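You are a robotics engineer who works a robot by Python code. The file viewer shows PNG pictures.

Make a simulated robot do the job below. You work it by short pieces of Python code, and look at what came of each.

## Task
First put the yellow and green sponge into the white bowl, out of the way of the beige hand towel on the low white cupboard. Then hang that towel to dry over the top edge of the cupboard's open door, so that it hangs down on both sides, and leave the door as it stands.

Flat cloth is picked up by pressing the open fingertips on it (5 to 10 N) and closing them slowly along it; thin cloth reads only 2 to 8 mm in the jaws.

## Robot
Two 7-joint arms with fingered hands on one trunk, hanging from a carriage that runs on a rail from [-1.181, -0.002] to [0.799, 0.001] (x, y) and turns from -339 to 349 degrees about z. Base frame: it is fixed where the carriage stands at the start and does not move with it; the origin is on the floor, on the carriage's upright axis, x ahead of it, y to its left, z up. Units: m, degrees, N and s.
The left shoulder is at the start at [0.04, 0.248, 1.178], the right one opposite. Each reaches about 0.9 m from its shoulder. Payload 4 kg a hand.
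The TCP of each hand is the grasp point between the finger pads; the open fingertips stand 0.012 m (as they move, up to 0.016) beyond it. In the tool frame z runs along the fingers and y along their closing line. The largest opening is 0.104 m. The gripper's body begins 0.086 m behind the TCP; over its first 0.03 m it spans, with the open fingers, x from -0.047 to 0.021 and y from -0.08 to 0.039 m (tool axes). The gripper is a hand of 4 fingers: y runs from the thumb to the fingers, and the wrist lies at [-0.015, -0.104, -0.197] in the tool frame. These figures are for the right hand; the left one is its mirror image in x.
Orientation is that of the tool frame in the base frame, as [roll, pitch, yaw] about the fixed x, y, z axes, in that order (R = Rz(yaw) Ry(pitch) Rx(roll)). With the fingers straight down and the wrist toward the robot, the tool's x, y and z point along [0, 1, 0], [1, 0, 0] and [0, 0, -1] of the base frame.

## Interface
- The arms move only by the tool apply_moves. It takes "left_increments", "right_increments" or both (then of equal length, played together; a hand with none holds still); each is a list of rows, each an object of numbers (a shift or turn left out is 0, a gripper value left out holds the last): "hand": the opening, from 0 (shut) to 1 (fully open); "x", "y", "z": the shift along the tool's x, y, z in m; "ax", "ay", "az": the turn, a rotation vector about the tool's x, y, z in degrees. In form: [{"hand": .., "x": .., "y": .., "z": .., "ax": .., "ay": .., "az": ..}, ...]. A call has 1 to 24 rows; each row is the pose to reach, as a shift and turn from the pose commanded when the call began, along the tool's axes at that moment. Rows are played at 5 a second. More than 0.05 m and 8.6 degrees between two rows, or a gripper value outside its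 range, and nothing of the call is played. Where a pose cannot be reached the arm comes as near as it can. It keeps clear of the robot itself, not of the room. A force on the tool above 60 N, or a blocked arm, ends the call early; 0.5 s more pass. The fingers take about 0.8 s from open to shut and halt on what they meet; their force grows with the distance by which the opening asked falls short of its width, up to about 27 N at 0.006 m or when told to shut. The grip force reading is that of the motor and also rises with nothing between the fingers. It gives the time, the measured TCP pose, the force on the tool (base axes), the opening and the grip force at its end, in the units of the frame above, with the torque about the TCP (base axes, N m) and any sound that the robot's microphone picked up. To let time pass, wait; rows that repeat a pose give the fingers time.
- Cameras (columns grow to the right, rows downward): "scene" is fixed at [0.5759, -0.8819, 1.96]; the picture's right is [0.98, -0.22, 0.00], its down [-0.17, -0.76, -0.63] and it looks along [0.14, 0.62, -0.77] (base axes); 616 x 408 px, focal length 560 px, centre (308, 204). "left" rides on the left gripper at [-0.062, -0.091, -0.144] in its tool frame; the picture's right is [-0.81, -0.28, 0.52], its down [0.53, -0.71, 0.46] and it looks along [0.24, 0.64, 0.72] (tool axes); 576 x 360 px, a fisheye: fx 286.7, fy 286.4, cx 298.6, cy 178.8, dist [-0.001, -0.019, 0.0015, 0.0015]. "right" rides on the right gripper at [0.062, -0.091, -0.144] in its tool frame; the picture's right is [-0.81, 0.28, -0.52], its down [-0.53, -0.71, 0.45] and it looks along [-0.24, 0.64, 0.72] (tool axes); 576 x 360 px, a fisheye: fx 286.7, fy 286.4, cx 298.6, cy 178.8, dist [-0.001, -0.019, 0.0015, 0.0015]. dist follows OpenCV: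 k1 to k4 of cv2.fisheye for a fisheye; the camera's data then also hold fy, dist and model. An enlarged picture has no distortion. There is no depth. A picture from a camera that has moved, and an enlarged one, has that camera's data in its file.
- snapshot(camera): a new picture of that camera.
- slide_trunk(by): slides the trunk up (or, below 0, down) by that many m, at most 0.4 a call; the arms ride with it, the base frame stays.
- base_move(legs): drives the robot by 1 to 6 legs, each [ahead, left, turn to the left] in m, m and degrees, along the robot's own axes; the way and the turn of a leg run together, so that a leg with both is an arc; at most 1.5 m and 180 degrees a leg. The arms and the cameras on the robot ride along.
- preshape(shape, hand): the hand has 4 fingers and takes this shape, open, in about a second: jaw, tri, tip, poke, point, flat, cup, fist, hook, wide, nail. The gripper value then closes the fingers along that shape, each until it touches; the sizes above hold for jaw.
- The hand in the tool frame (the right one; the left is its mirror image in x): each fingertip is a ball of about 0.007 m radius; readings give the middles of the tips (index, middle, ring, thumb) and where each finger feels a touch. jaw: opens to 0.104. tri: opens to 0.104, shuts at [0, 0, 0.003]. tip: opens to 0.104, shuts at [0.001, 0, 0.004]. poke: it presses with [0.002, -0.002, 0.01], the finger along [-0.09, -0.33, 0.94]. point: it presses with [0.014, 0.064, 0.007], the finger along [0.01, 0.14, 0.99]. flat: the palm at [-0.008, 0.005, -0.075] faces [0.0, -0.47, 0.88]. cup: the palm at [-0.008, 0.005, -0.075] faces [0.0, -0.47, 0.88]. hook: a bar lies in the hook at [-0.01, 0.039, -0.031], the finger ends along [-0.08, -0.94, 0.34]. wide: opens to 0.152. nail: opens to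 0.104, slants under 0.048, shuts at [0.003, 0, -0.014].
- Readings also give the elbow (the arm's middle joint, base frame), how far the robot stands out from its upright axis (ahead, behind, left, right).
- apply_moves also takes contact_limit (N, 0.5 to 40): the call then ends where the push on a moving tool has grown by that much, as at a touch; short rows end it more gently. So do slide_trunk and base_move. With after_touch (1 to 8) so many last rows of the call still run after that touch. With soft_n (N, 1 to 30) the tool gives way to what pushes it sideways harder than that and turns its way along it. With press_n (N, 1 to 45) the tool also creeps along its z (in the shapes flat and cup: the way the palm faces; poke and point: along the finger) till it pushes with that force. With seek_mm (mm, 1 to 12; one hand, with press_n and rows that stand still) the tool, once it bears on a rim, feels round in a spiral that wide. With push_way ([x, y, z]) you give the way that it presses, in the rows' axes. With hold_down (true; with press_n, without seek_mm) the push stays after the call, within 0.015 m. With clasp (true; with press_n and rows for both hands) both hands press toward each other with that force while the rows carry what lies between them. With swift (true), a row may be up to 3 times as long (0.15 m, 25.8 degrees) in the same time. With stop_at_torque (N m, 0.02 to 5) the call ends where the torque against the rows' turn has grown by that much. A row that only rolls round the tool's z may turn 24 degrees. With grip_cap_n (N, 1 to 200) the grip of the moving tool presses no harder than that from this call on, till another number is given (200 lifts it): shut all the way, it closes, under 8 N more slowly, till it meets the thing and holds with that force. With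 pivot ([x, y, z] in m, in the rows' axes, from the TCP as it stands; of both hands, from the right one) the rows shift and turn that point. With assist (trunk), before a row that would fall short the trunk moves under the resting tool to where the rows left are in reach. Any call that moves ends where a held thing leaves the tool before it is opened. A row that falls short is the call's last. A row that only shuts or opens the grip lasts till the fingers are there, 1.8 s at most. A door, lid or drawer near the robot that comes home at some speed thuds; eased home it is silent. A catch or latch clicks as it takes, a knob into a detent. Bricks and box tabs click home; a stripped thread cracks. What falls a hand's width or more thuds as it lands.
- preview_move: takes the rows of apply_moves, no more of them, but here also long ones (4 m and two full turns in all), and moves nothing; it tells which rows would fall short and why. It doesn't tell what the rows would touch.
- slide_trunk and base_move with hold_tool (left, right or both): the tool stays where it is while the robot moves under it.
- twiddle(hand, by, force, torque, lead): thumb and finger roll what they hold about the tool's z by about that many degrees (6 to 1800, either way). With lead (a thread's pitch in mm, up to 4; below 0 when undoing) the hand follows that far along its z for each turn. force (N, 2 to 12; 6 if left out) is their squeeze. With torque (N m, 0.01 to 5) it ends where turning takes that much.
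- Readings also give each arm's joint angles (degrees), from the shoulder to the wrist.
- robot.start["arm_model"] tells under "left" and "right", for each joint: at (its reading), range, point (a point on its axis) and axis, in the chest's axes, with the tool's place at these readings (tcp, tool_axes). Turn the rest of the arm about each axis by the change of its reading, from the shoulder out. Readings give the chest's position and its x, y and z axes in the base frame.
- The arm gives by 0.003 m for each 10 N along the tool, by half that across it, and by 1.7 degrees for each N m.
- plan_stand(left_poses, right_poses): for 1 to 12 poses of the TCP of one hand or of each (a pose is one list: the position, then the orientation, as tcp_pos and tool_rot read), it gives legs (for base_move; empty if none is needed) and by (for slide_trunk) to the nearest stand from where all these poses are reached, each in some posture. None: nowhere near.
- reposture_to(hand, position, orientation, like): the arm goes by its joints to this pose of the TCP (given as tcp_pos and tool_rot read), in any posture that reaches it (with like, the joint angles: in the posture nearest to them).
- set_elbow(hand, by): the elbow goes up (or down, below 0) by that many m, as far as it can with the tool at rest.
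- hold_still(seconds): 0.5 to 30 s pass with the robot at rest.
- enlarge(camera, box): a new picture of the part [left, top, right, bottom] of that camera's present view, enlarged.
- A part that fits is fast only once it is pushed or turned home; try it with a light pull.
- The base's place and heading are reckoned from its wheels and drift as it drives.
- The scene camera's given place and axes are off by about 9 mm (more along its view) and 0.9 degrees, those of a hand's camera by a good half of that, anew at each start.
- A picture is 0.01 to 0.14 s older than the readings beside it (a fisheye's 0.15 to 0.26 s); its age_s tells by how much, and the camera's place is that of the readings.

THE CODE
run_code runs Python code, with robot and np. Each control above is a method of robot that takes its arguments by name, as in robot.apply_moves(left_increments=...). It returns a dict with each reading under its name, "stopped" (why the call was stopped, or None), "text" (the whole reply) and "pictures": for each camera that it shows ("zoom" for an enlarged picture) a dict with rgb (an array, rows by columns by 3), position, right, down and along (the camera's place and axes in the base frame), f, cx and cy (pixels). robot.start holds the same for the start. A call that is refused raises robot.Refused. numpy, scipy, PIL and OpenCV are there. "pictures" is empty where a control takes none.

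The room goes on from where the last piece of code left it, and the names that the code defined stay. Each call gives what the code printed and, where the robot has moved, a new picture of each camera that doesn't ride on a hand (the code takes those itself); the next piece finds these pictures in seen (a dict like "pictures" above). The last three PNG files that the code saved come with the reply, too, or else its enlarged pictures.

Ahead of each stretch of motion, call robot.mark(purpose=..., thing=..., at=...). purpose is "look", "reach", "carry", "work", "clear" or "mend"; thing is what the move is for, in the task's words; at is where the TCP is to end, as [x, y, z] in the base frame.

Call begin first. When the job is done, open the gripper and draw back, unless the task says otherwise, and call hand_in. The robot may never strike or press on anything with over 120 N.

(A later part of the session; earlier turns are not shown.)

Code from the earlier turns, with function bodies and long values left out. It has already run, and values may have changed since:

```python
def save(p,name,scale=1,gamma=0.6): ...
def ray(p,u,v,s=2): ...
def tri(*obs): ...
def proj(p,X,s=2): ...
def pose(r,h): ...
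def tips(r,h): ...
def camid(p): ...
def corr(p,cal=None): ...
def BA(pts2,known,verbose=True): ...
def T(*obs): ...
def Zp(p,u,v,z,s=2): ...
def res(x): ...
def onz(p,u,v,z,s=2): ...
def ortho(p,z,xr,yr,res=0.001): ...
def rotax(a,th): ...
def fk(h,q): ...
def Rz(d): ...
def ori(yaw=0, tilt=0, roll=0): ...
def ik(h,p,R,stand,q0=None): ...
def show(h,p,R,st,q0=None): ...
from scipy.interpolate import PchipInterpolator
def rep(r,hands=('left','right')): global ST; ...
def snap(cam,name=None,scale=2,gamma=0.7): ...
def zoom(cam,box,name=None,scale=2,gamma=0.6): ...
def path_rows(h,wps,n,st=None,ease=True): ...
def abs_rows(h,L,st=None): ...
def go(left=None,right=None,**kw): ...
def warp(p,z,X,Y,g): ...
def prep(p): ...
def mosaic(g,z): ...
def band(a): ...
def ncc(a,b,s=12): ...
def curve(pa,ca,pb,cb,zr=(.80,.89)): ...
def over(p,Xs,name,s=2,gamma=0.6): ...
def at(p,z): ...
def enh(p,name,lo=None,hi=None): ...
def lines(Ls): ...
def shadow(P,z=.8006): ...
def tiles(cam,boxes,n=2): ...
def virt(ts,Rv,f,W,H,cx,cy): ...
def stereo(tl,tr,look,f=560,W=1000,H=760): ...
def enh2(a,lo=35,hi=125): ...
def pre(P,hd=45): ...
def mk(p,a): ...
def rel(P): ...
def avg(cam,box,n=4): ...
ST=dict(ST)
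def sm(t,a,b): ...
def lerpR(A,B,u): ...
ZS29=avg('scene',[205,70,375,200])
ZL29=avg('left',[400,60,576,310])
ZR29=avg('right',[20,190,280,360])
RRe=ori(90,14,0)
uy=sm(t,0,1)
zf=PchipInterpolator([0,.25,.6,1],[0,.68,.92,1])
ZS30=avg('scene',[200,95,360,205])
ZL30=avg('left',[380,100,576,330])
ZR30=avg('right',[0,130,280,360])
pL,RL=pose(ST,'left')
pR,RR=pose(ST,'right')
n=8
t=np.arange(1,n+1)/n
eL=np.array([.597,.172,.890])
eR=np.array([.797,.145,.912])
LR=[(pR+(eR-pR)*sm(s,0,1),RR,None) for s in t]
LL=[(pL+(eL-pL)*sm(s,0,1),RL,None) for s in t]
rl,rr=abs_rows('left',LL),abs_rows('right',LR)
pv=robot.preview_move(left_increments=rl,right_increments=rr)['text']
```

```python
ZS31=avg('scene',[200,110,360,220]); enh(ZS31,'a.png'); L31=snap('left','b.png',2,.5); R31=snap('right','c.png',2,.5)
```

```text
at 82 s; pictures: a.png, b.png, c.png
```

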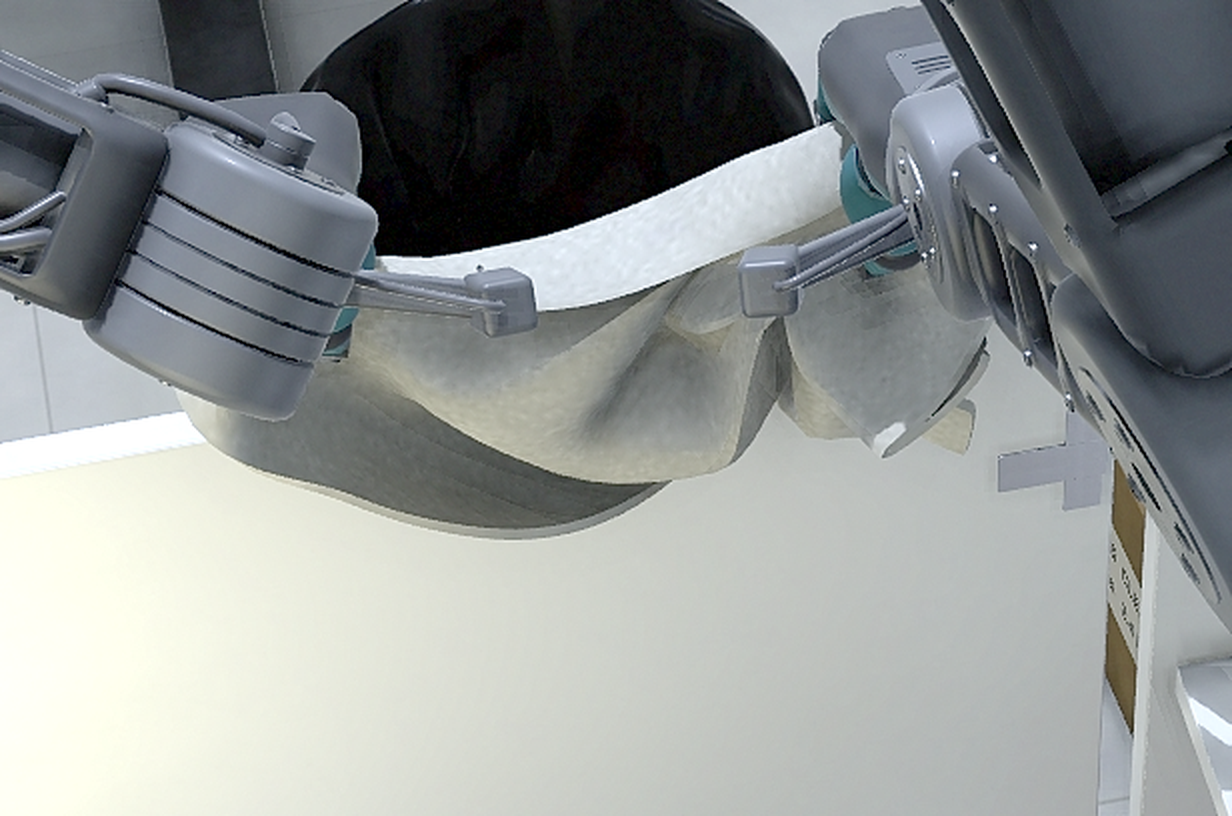

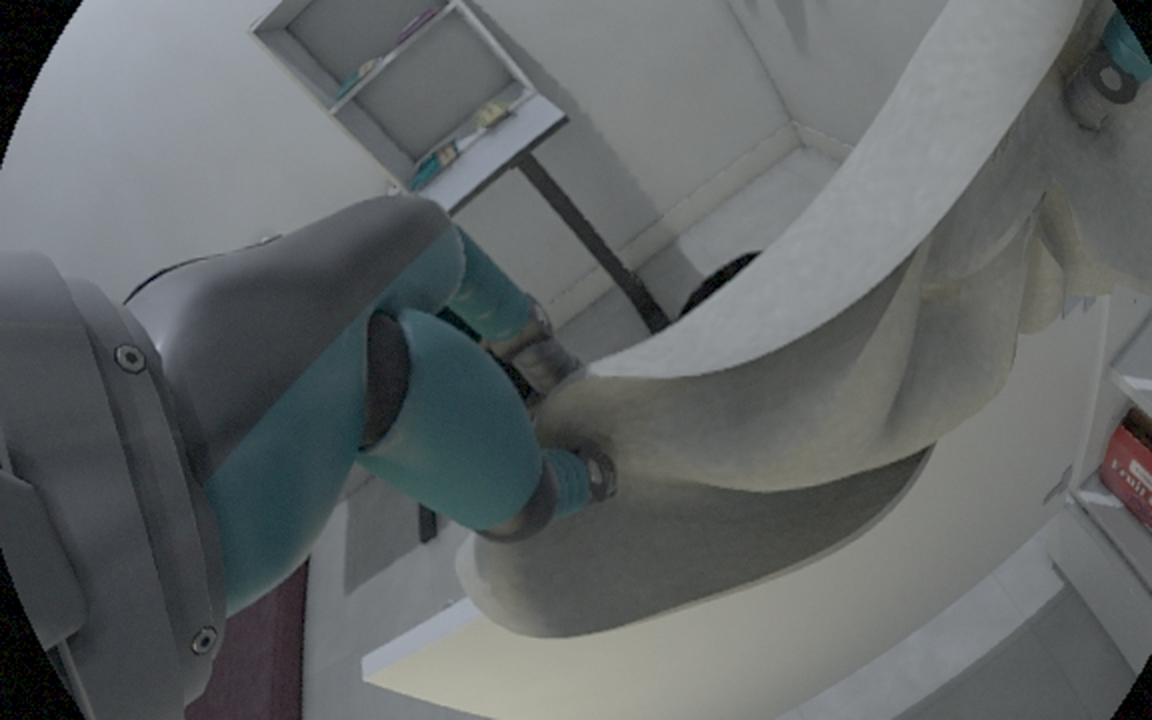

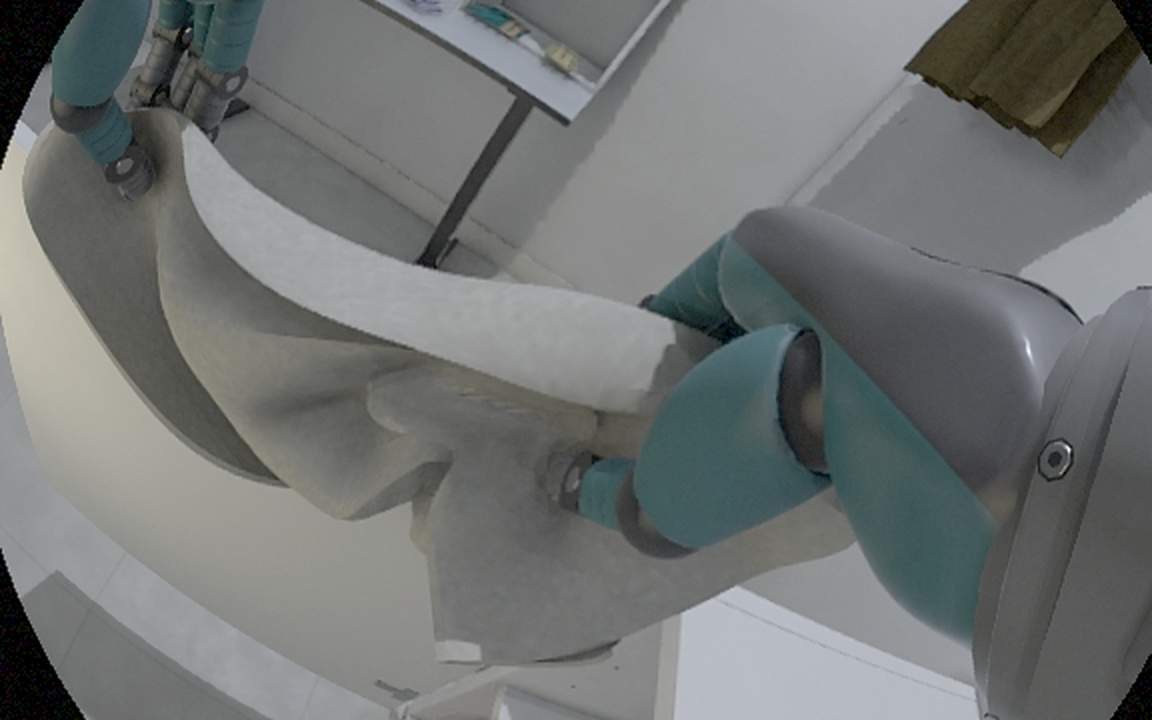

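```python
a=avg('scene',[285,135,350,180]); enh(a,'a.png'); b=avg('right',[170,200,450,360]); enh(b,'b.png'); c=avg('left',[440,60,576,230]); enh(c,'c.png')
print('scoop'); curve(ZS31,[(250,470),(350,500),(450,532),(530,540),(600,522),(660,487)],L31,[(480,612),(540,636),(620,627),(720,596),(820,555),(890,510),(935,445)],zr=(.72,.95))
print('diamond',*T((ZS31,965,453),(a,850,545)))
```

```text
scoop
    (250, 470) [0.5614 0.1337 0.8635] 0.3
    (350, 500) [0.5945 0.1356 0.8365] 0.3
    (450, 532) [0.629  0.1442 0.8   ] 0.2
    (530, 540) [0.6585 0.1482 0.783 ] 0.2
    (600, 522) [0.6861 0.1548 0.7785] 0.1
    (660, 487) [0.7118 0.1691 0.776 ] 21.6
diamond [ 0.5764 -0.8813  1.9611] [0.0, 0.0]
at 82 s; pictures: a.png, b.png, c.png
```

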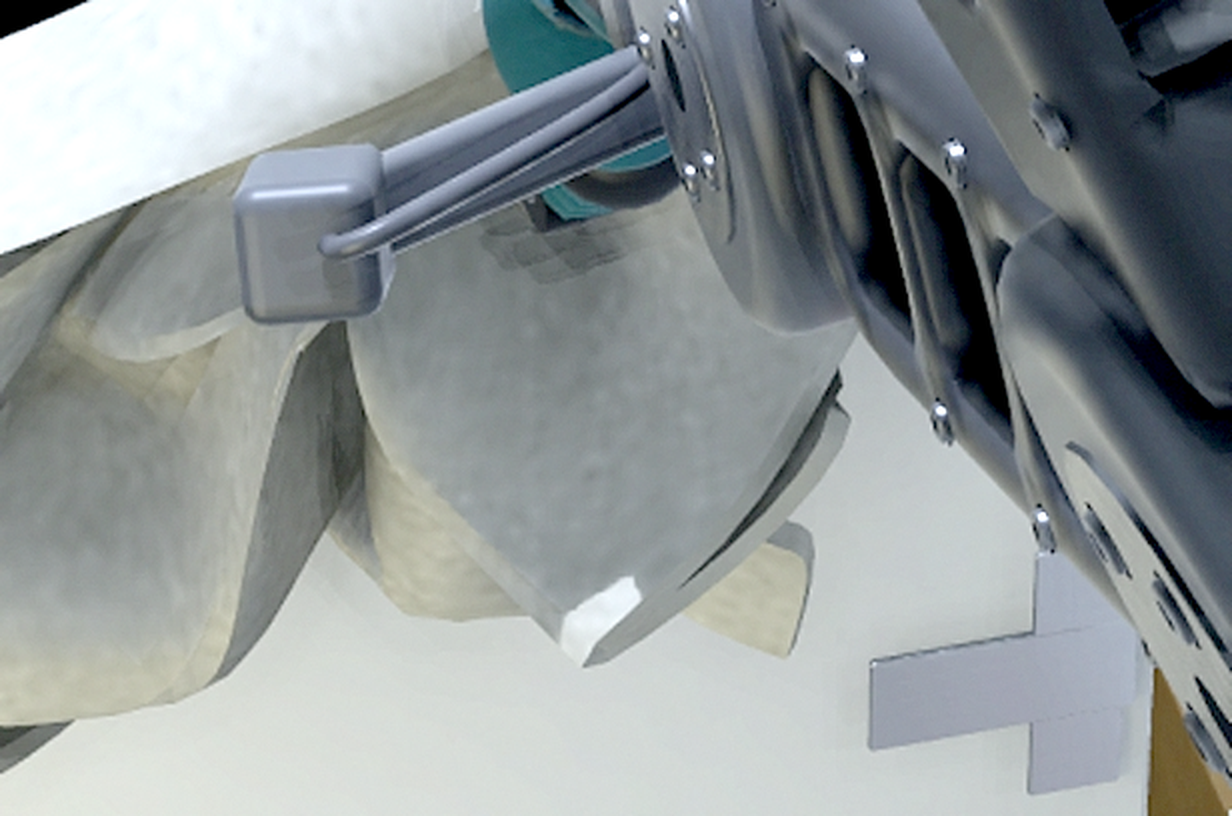

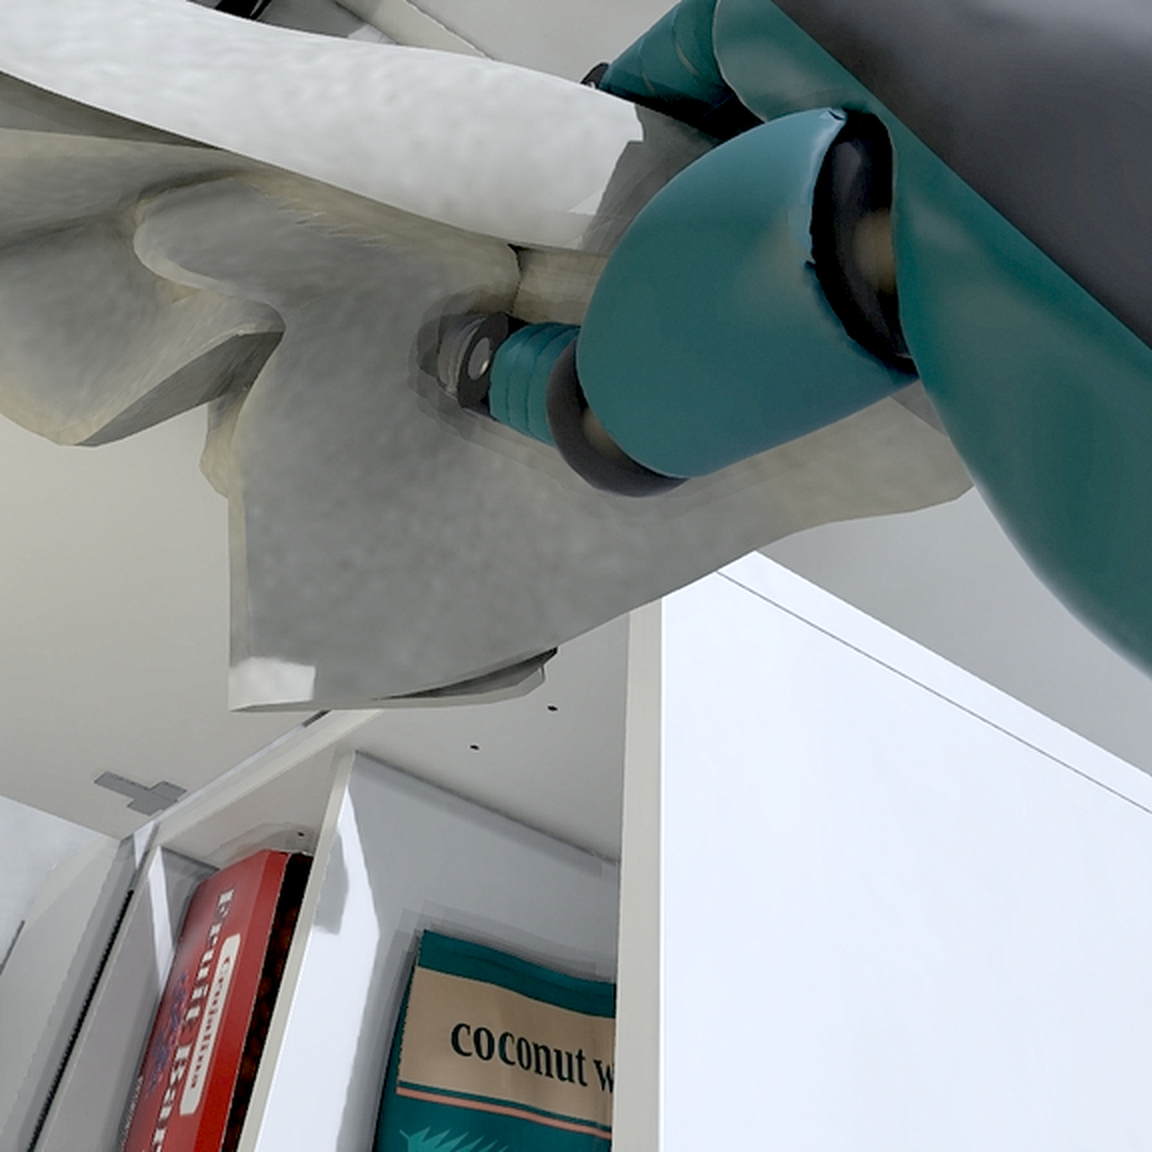

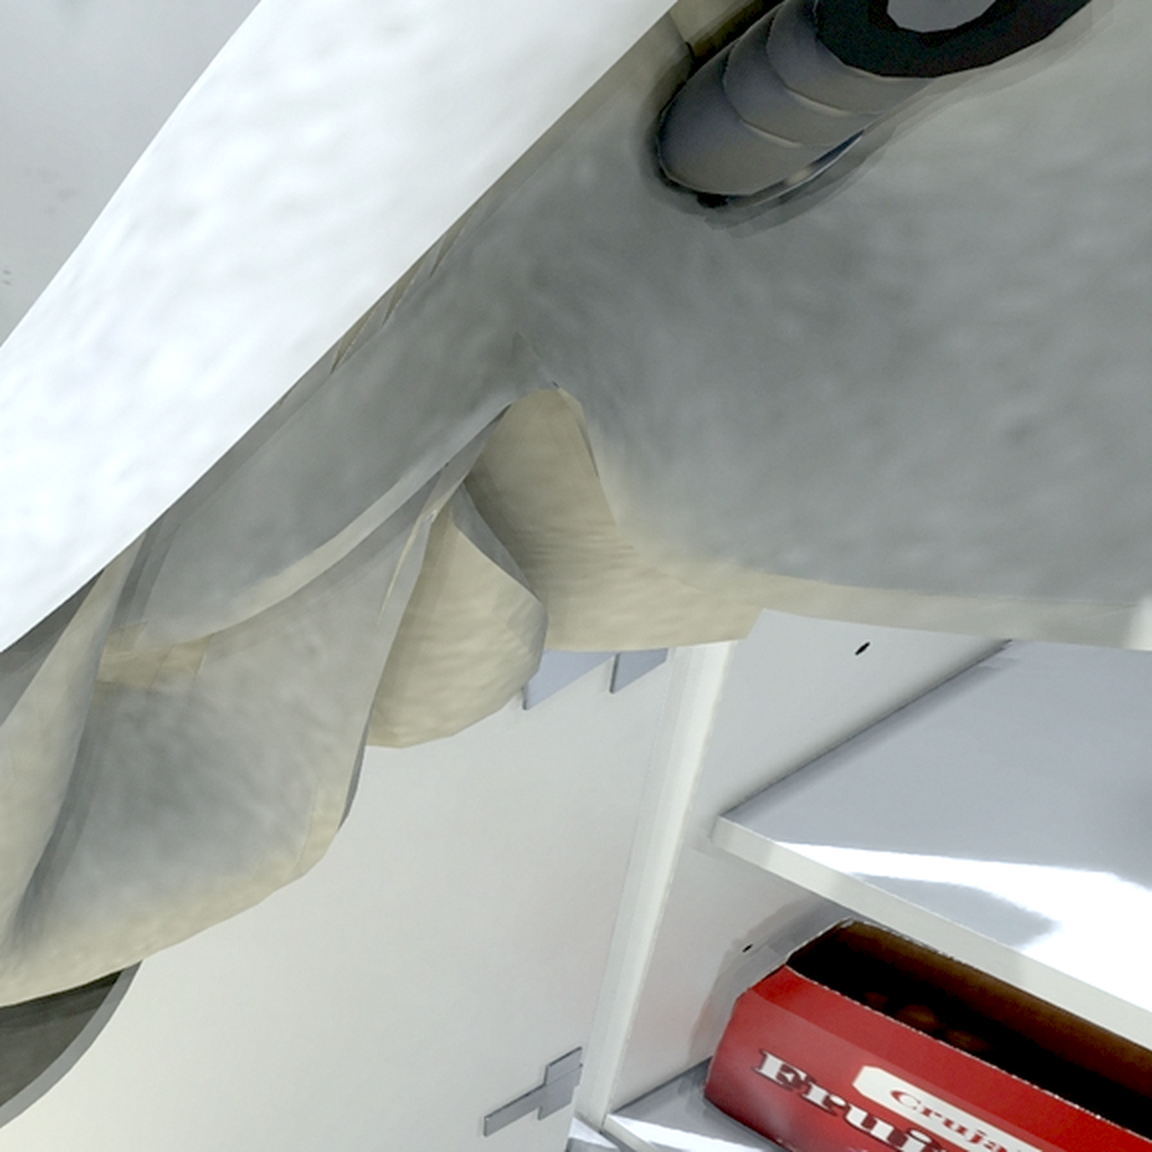

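```python
pL,RL=pose(ST,'left'); pR,RR=pose(ST,'right')
n=10; t=np.arange(1,n+1)/n
eL=np.array([.597,.236,.858]); eR=np.array([.798,.218,.864])
LR=[(pR+(eR-pR)*np.array([sm(s,0,1),sm(s,0.05,1),sm(s,0,.7)]),RR,None) for s in t]
LL=[(pL+(eL-pL)*np.array([sm(s,0,1),sm(s,0.05,1),sm(s,0,.7)]),RL,None) for s in t]
rl,rr=abs_rows('left',LL),abs_rows('right',LR)
pv=robot.preview_move(left_increments=rl,right_increments=rr)['text']; print(pv)
if 'every row is in reach' in pv:
    robot.mark(purpose='carry',thing='beige hand towel',at=list(map(float,eR)))
    r=go(left=rl,right=rr)
```

```text
every row is in reach
left fingertips at the last pose, as now bent (base frame): [[0.603, 0.246, 0.857], [0.587, 0.246, 0.857], [0.57, 0.244, 0.859], [0.596, 0.228, 0.856]]
right fingertips at the last pose, as now bent (base frame): [[0.789, 0.234, 0.864], [0.807, 0.23, 0.863], [0.824, 0.225, 0.865], [0.789, 0.213, 0.862]]
t 84.9 stopped None base [0.4864, 0.0019, 44.9] chest [0.4842, -0.0, 1.5575]
  left [0.5973, 0.2352, 0.8596] [167.7, -0.1, 174.3] F [-0.1, -0.6, -0.6] gap 0.0055 grip 19.7 q [-9.7, 7.7, -60.5, 70.9, -54.1, -79.3, 121.2] el [0.2984, 0.1883, 1.2355]
  right [0.7961, 0.2182, 0.8654] [165.9, 0.1, 179.9] F [-0.2, -0.2, -1.1] gap 0.0088 grip 19.6 q [5.1, 26.0, -57.2, 72.0, 16.2, -3.5, 6.5] el [0.8002, -0.2014, 1.2567]
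at 85 s; pictures: scene
```

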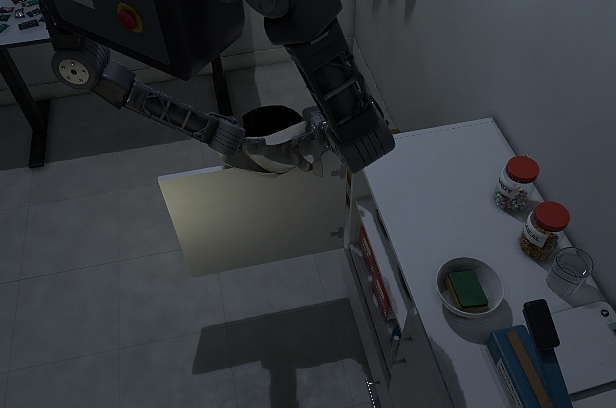

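```python
ZS32=avg('scene',[150,95,365,215]); enh(ZS32,'a.png'); L32=snap('left','b.png',2,.5); R32=snap('right','c.png',2,.5)
print(proj(corr(ZS32),[.36,.2146,.7975]))
```

```text
[ 46.65001957 556.13367698]
at 86 s; pictures: a.png, b.png, c.png
```

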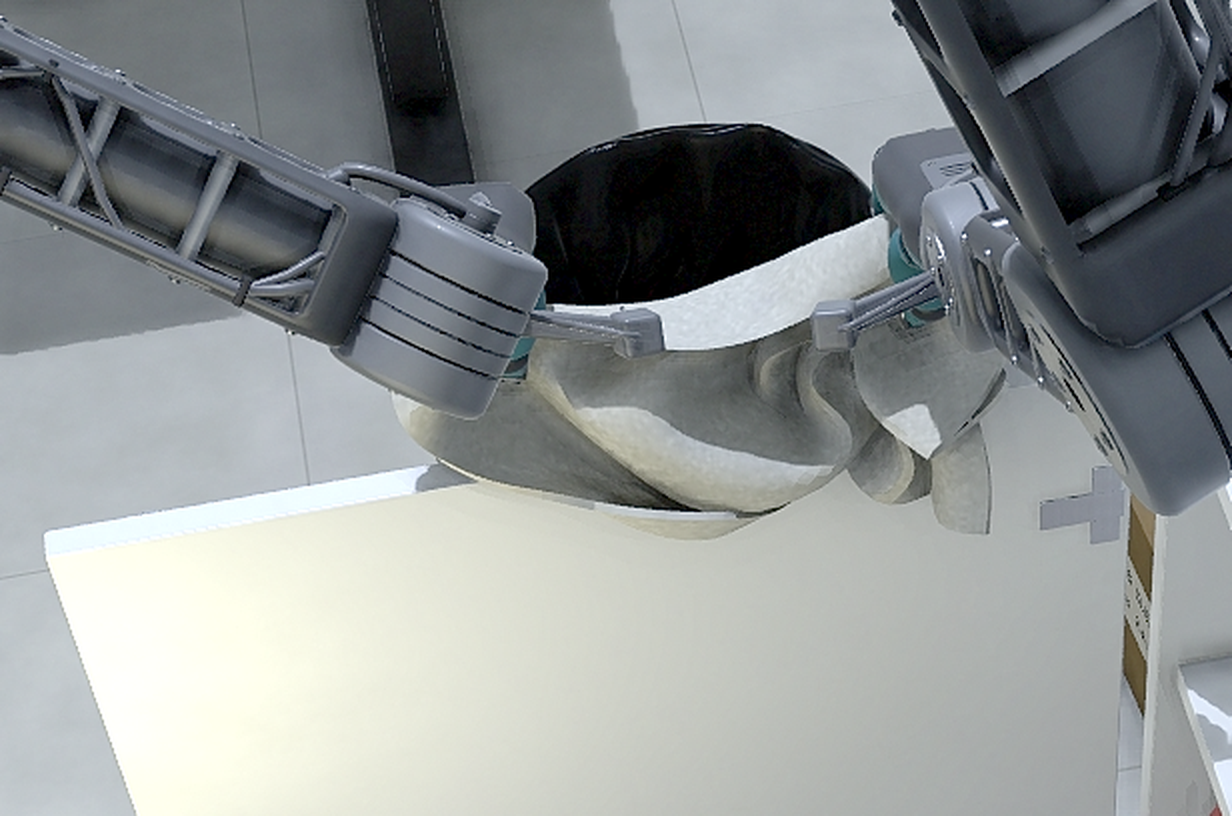

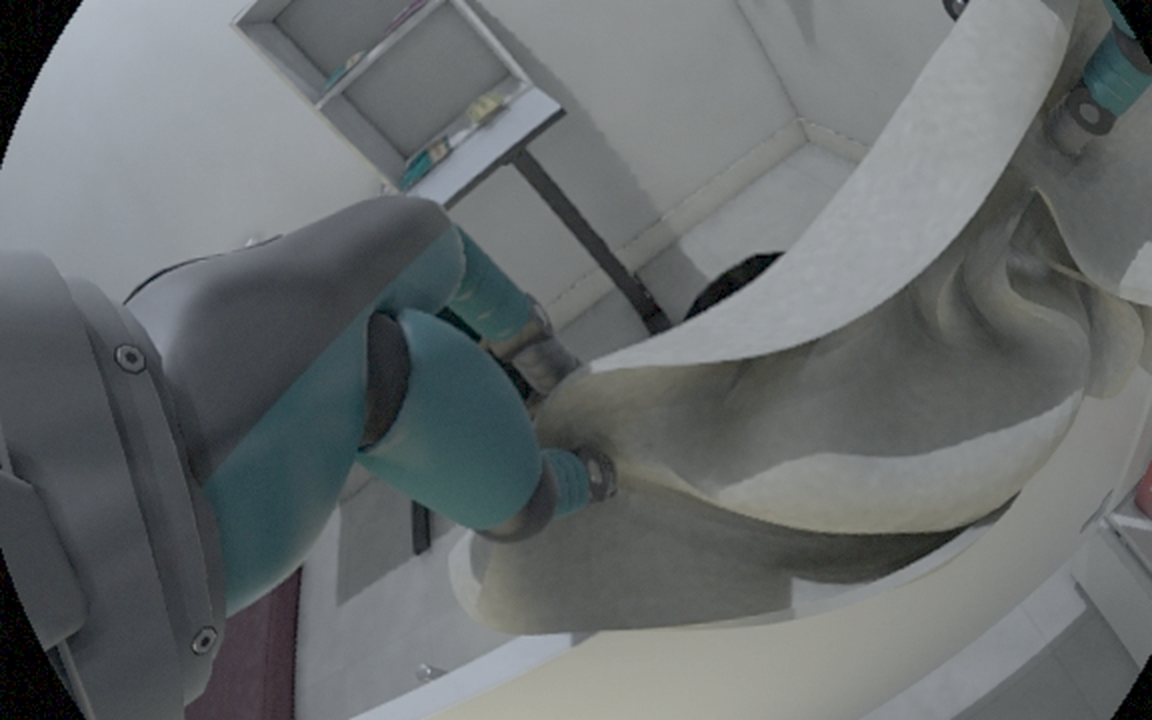

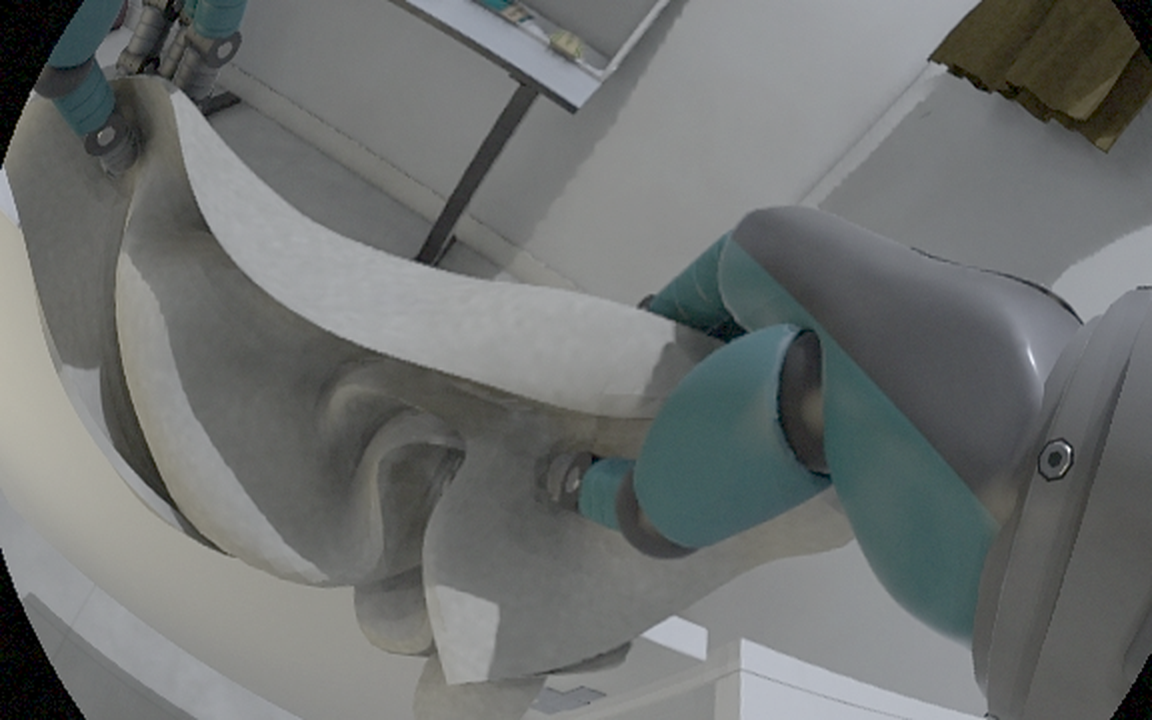

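```python
pR,RR=pose(ST,'right')
robot.mark(purpose='clear',thing='beige hand towel',at=[0.80,0.20,0.965])
L=[(pR,RR,.25),(pR,RR,.5),(pR+[0,-.002,.002],RR,.75),(pR+[0,-.004,.010],RR,.85),(pR+[.001,-.007,.03],RR,.85),(pR+[.002,-.011,.058],RR,.85),(pR+[.003,-.015,.084],RR,.85),(pR+[.004,-.018,.10],RR,.85)]
r=go(right=abs_rows('right',L))
```

```text
t 88.8 stopped None base [0.4864, 0.0019, 44.9] chest [0.4842, -0.0, 1.5575]
  right [0.8014, 0.199, 0.9636] [165.9, 0.2, 179.9] F [0.1, 0.3, -0.5] gap 0.0886 grip 0.0 q [-2.1, 37.3, -50.0, 98.5, 15.5, -17.7, 8.6] el [0.8197, -0.2658, 1.2832]
at 89 s; pictures: scene
```

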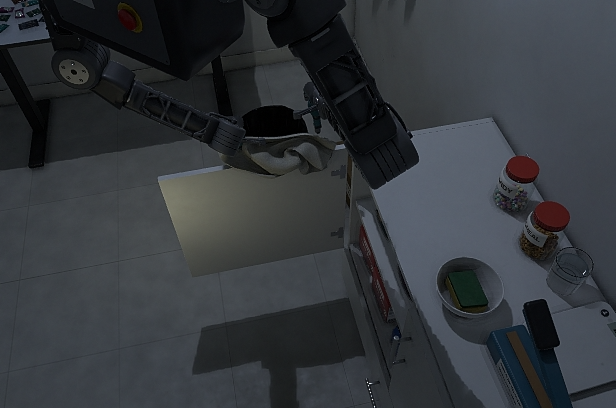

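```python
ZS33=avg('scene',[190,100,370,230]); enh(ZS33,'a.png'); L33=snap('left','b.png',2,.5); R33=snap('right','c.png',2,.5)
```

```text
at 89 s; pictures: a.png, b.png, c.png
```

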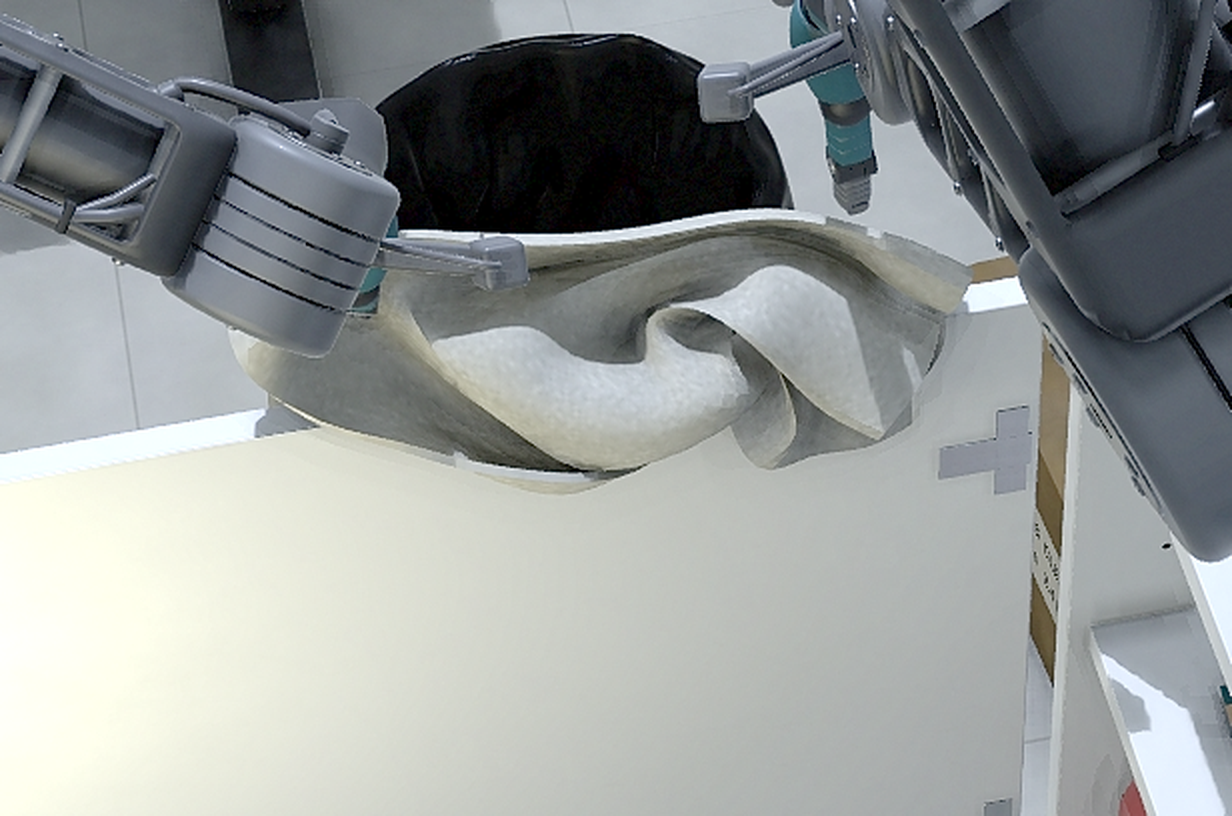

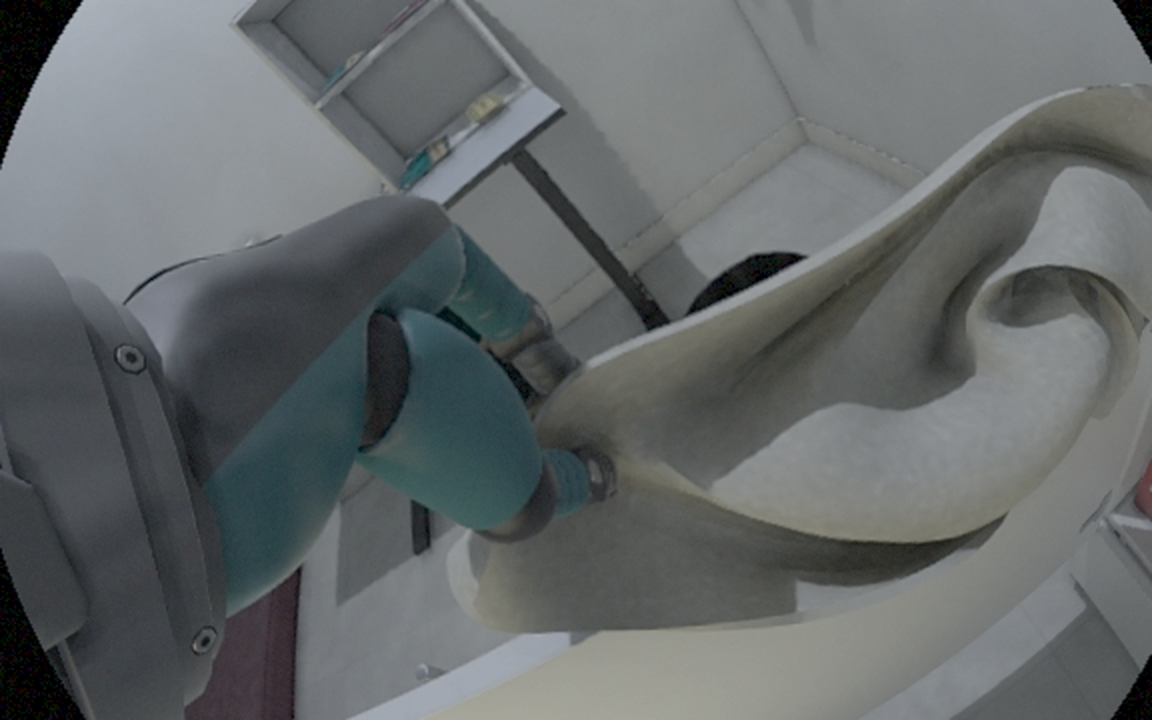

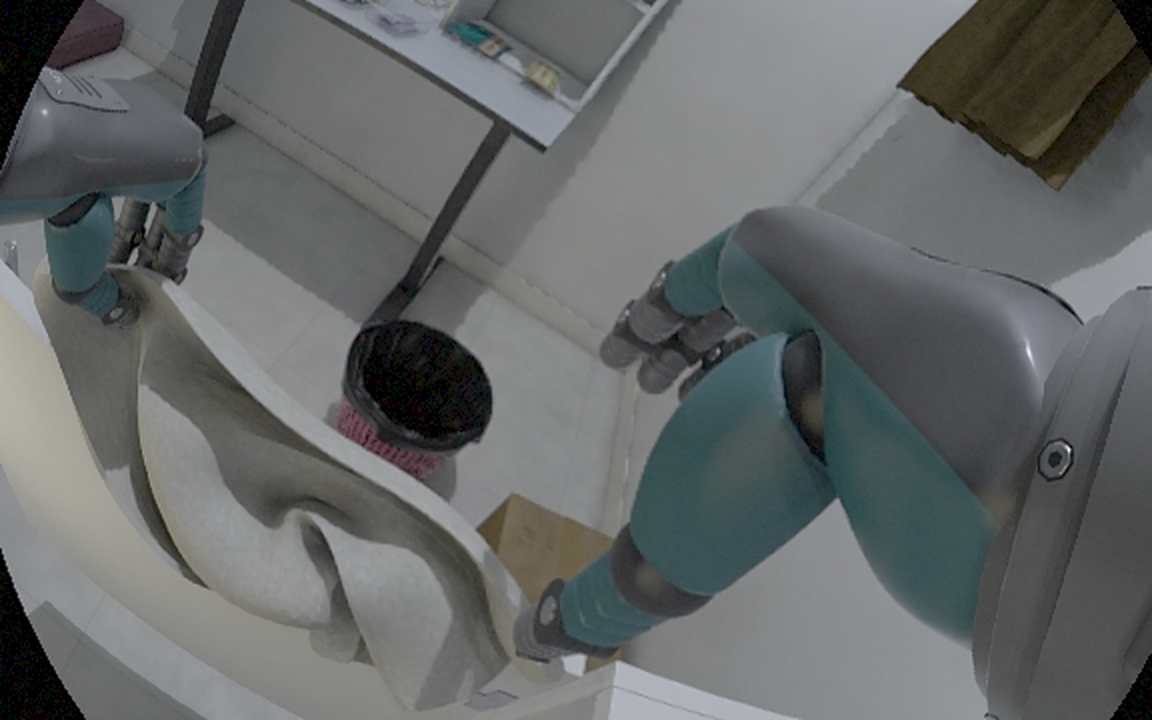

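```python
ZS34=avg('scene',[272,125,342,182]); enh(ZS34,'a.png'); ZR34=avg('right',[110,230,300,360]); enh(ZR34,'b.png'); ZL34=avg('left',[470,60,576,270]); enh(ZL34,'c.png')
```

```text
at 89 s; pictures: a.png, b.png, c.png
```

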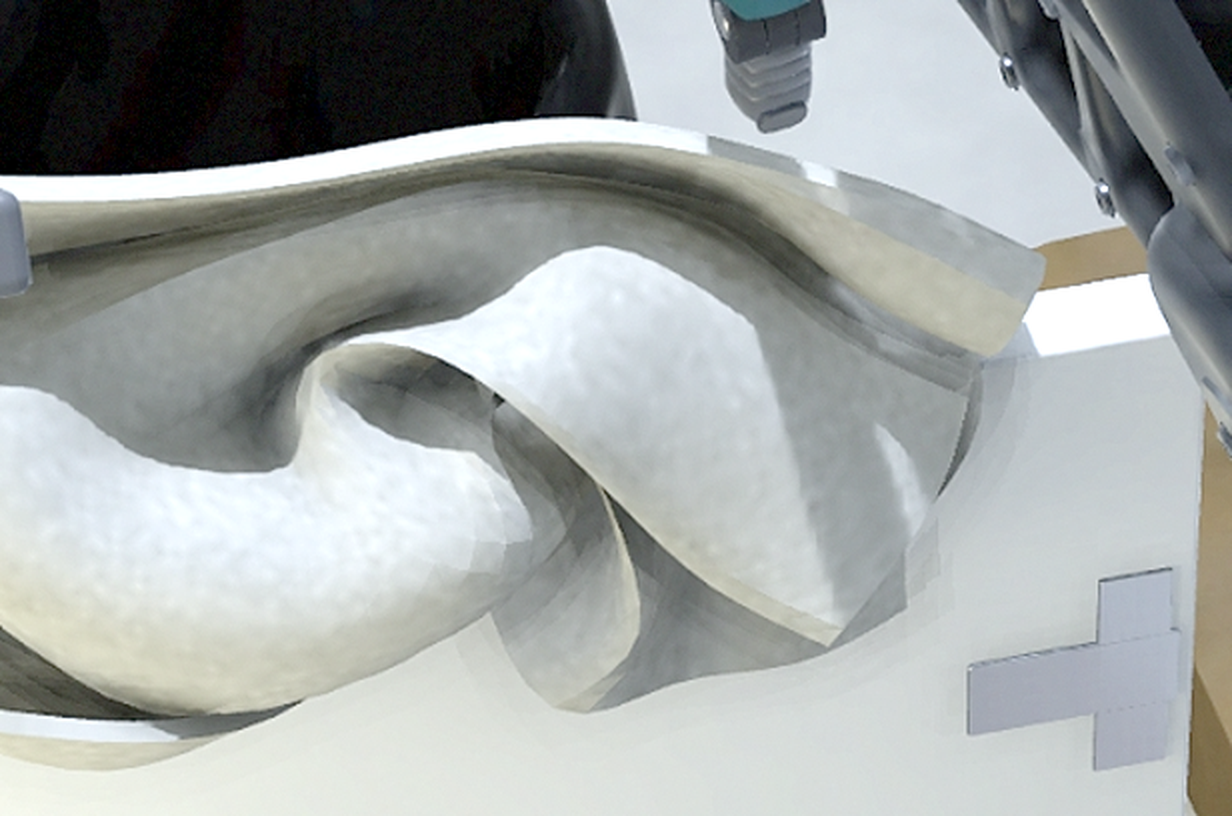

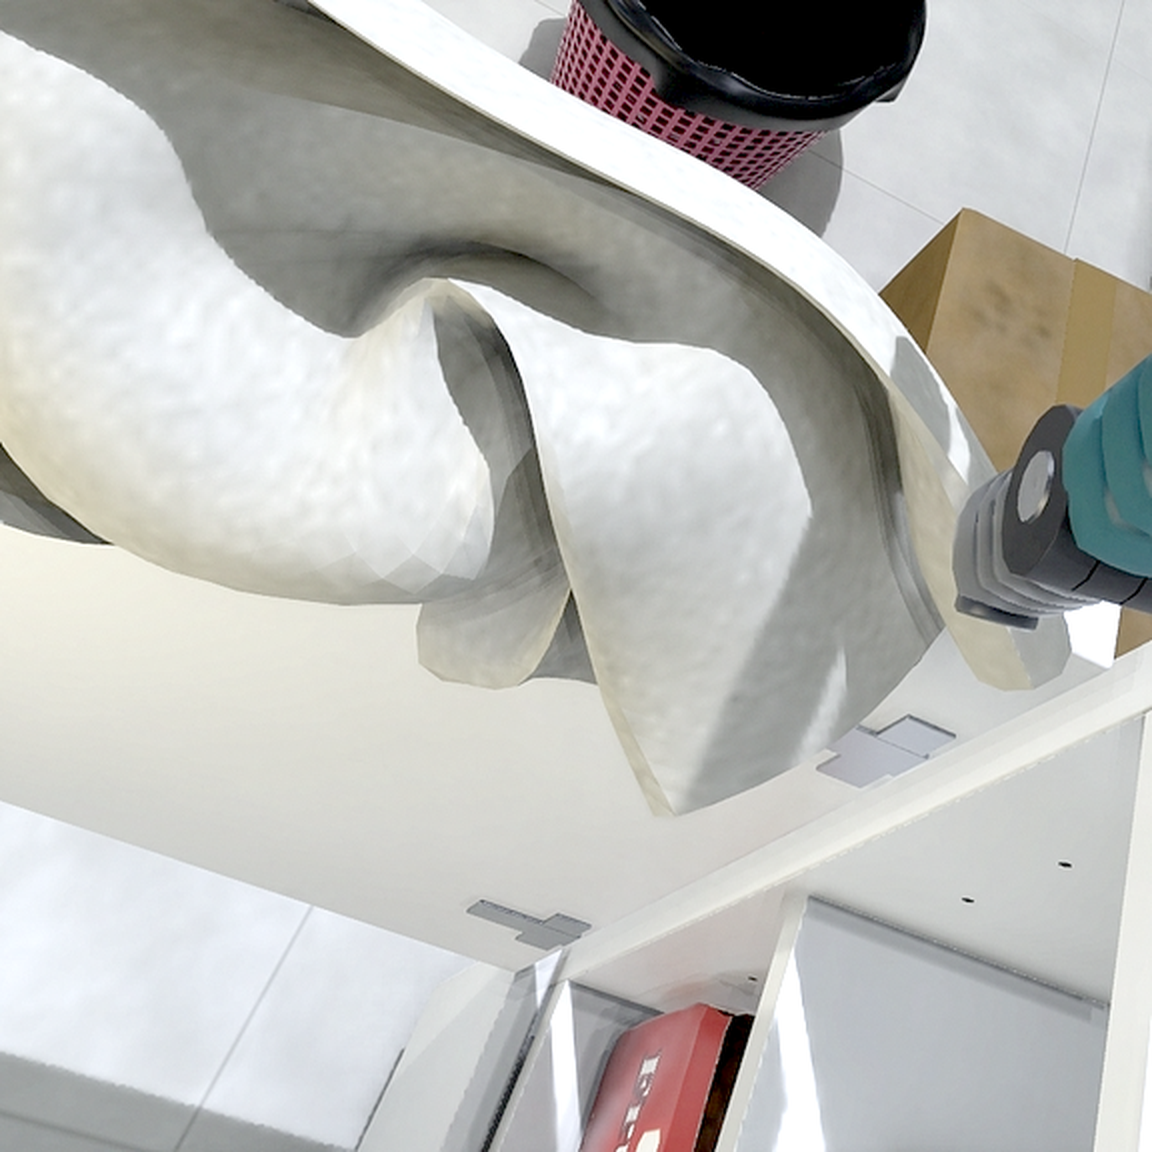

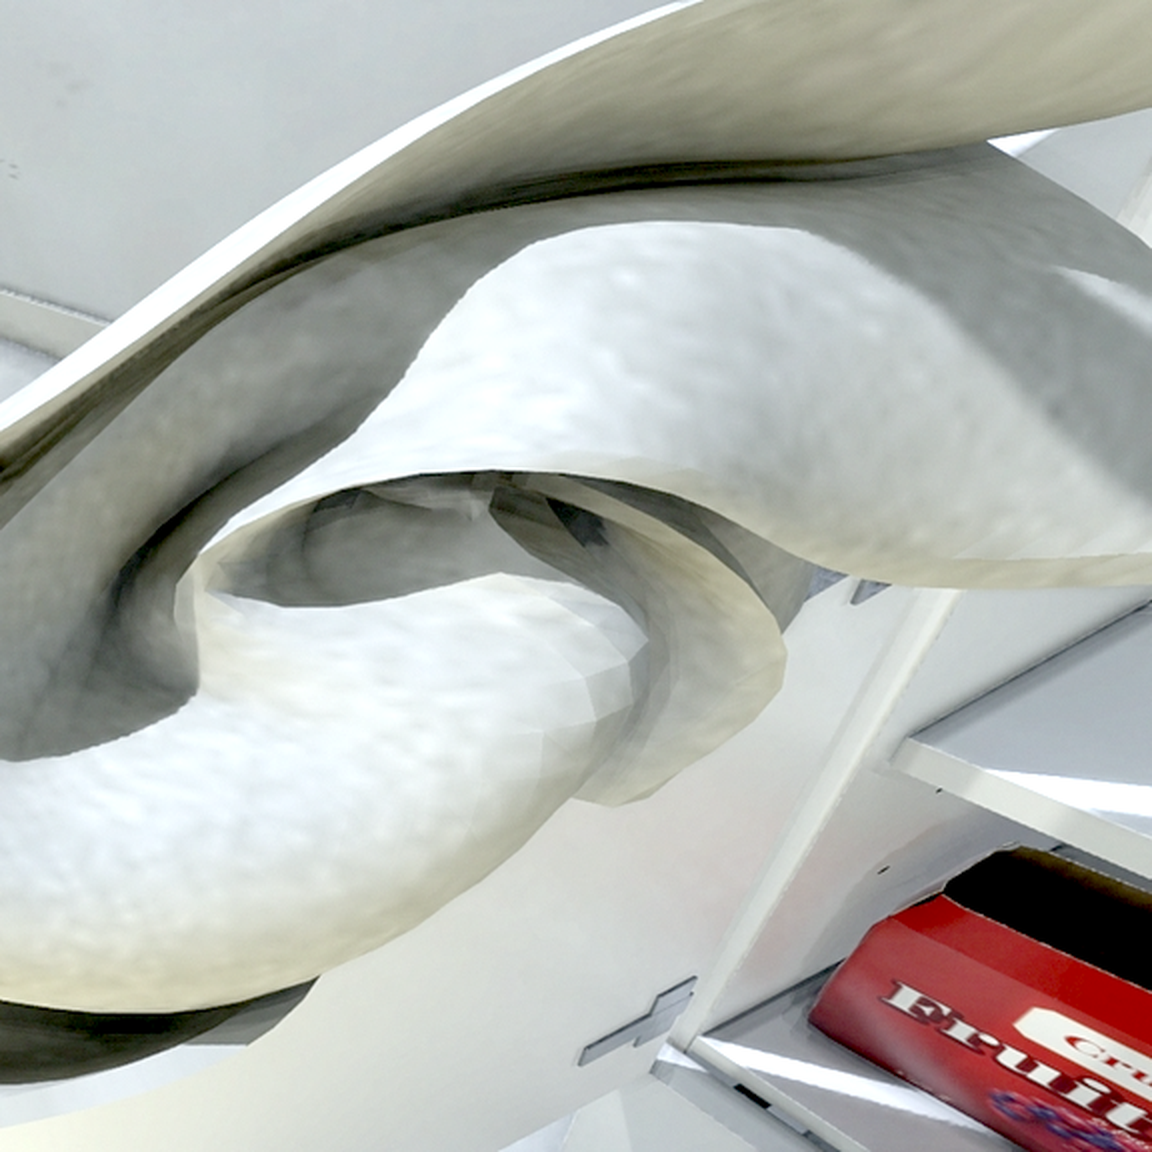

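```python
print(T((ZS34,585,712),(ZR34,495,688),(ZL34,612,805)))
print(T((ZS34,638,630),(ZL34,785,665),(ZR34,545,655)))
print(T((ZS34,830,645),(ZR34,677,815)))
print(T((ZS34,530,540),(ZR34,490,520),(ZL34,645,645)))
enh(ZS34,'a.png');enh(ZR34,'b.png');enh(ZL34,'c.png')
```

```text
(array([0.7723, 0.1784, 0.7481]), [0.0056, 0.0089, 0.0054])
(array([0.7804, 0.1723, 0.7833]), [0.002, 0.0008, 0.0022])
(array([0.8159, 0.1541, 0.7903]), [0.0029, 0.0029])
(array([0.7581, 0.178 , 0.8087]), [0.0005, 0.004, 0.0036])
at 89 s; pictures: a.png, b.png, c.png
```

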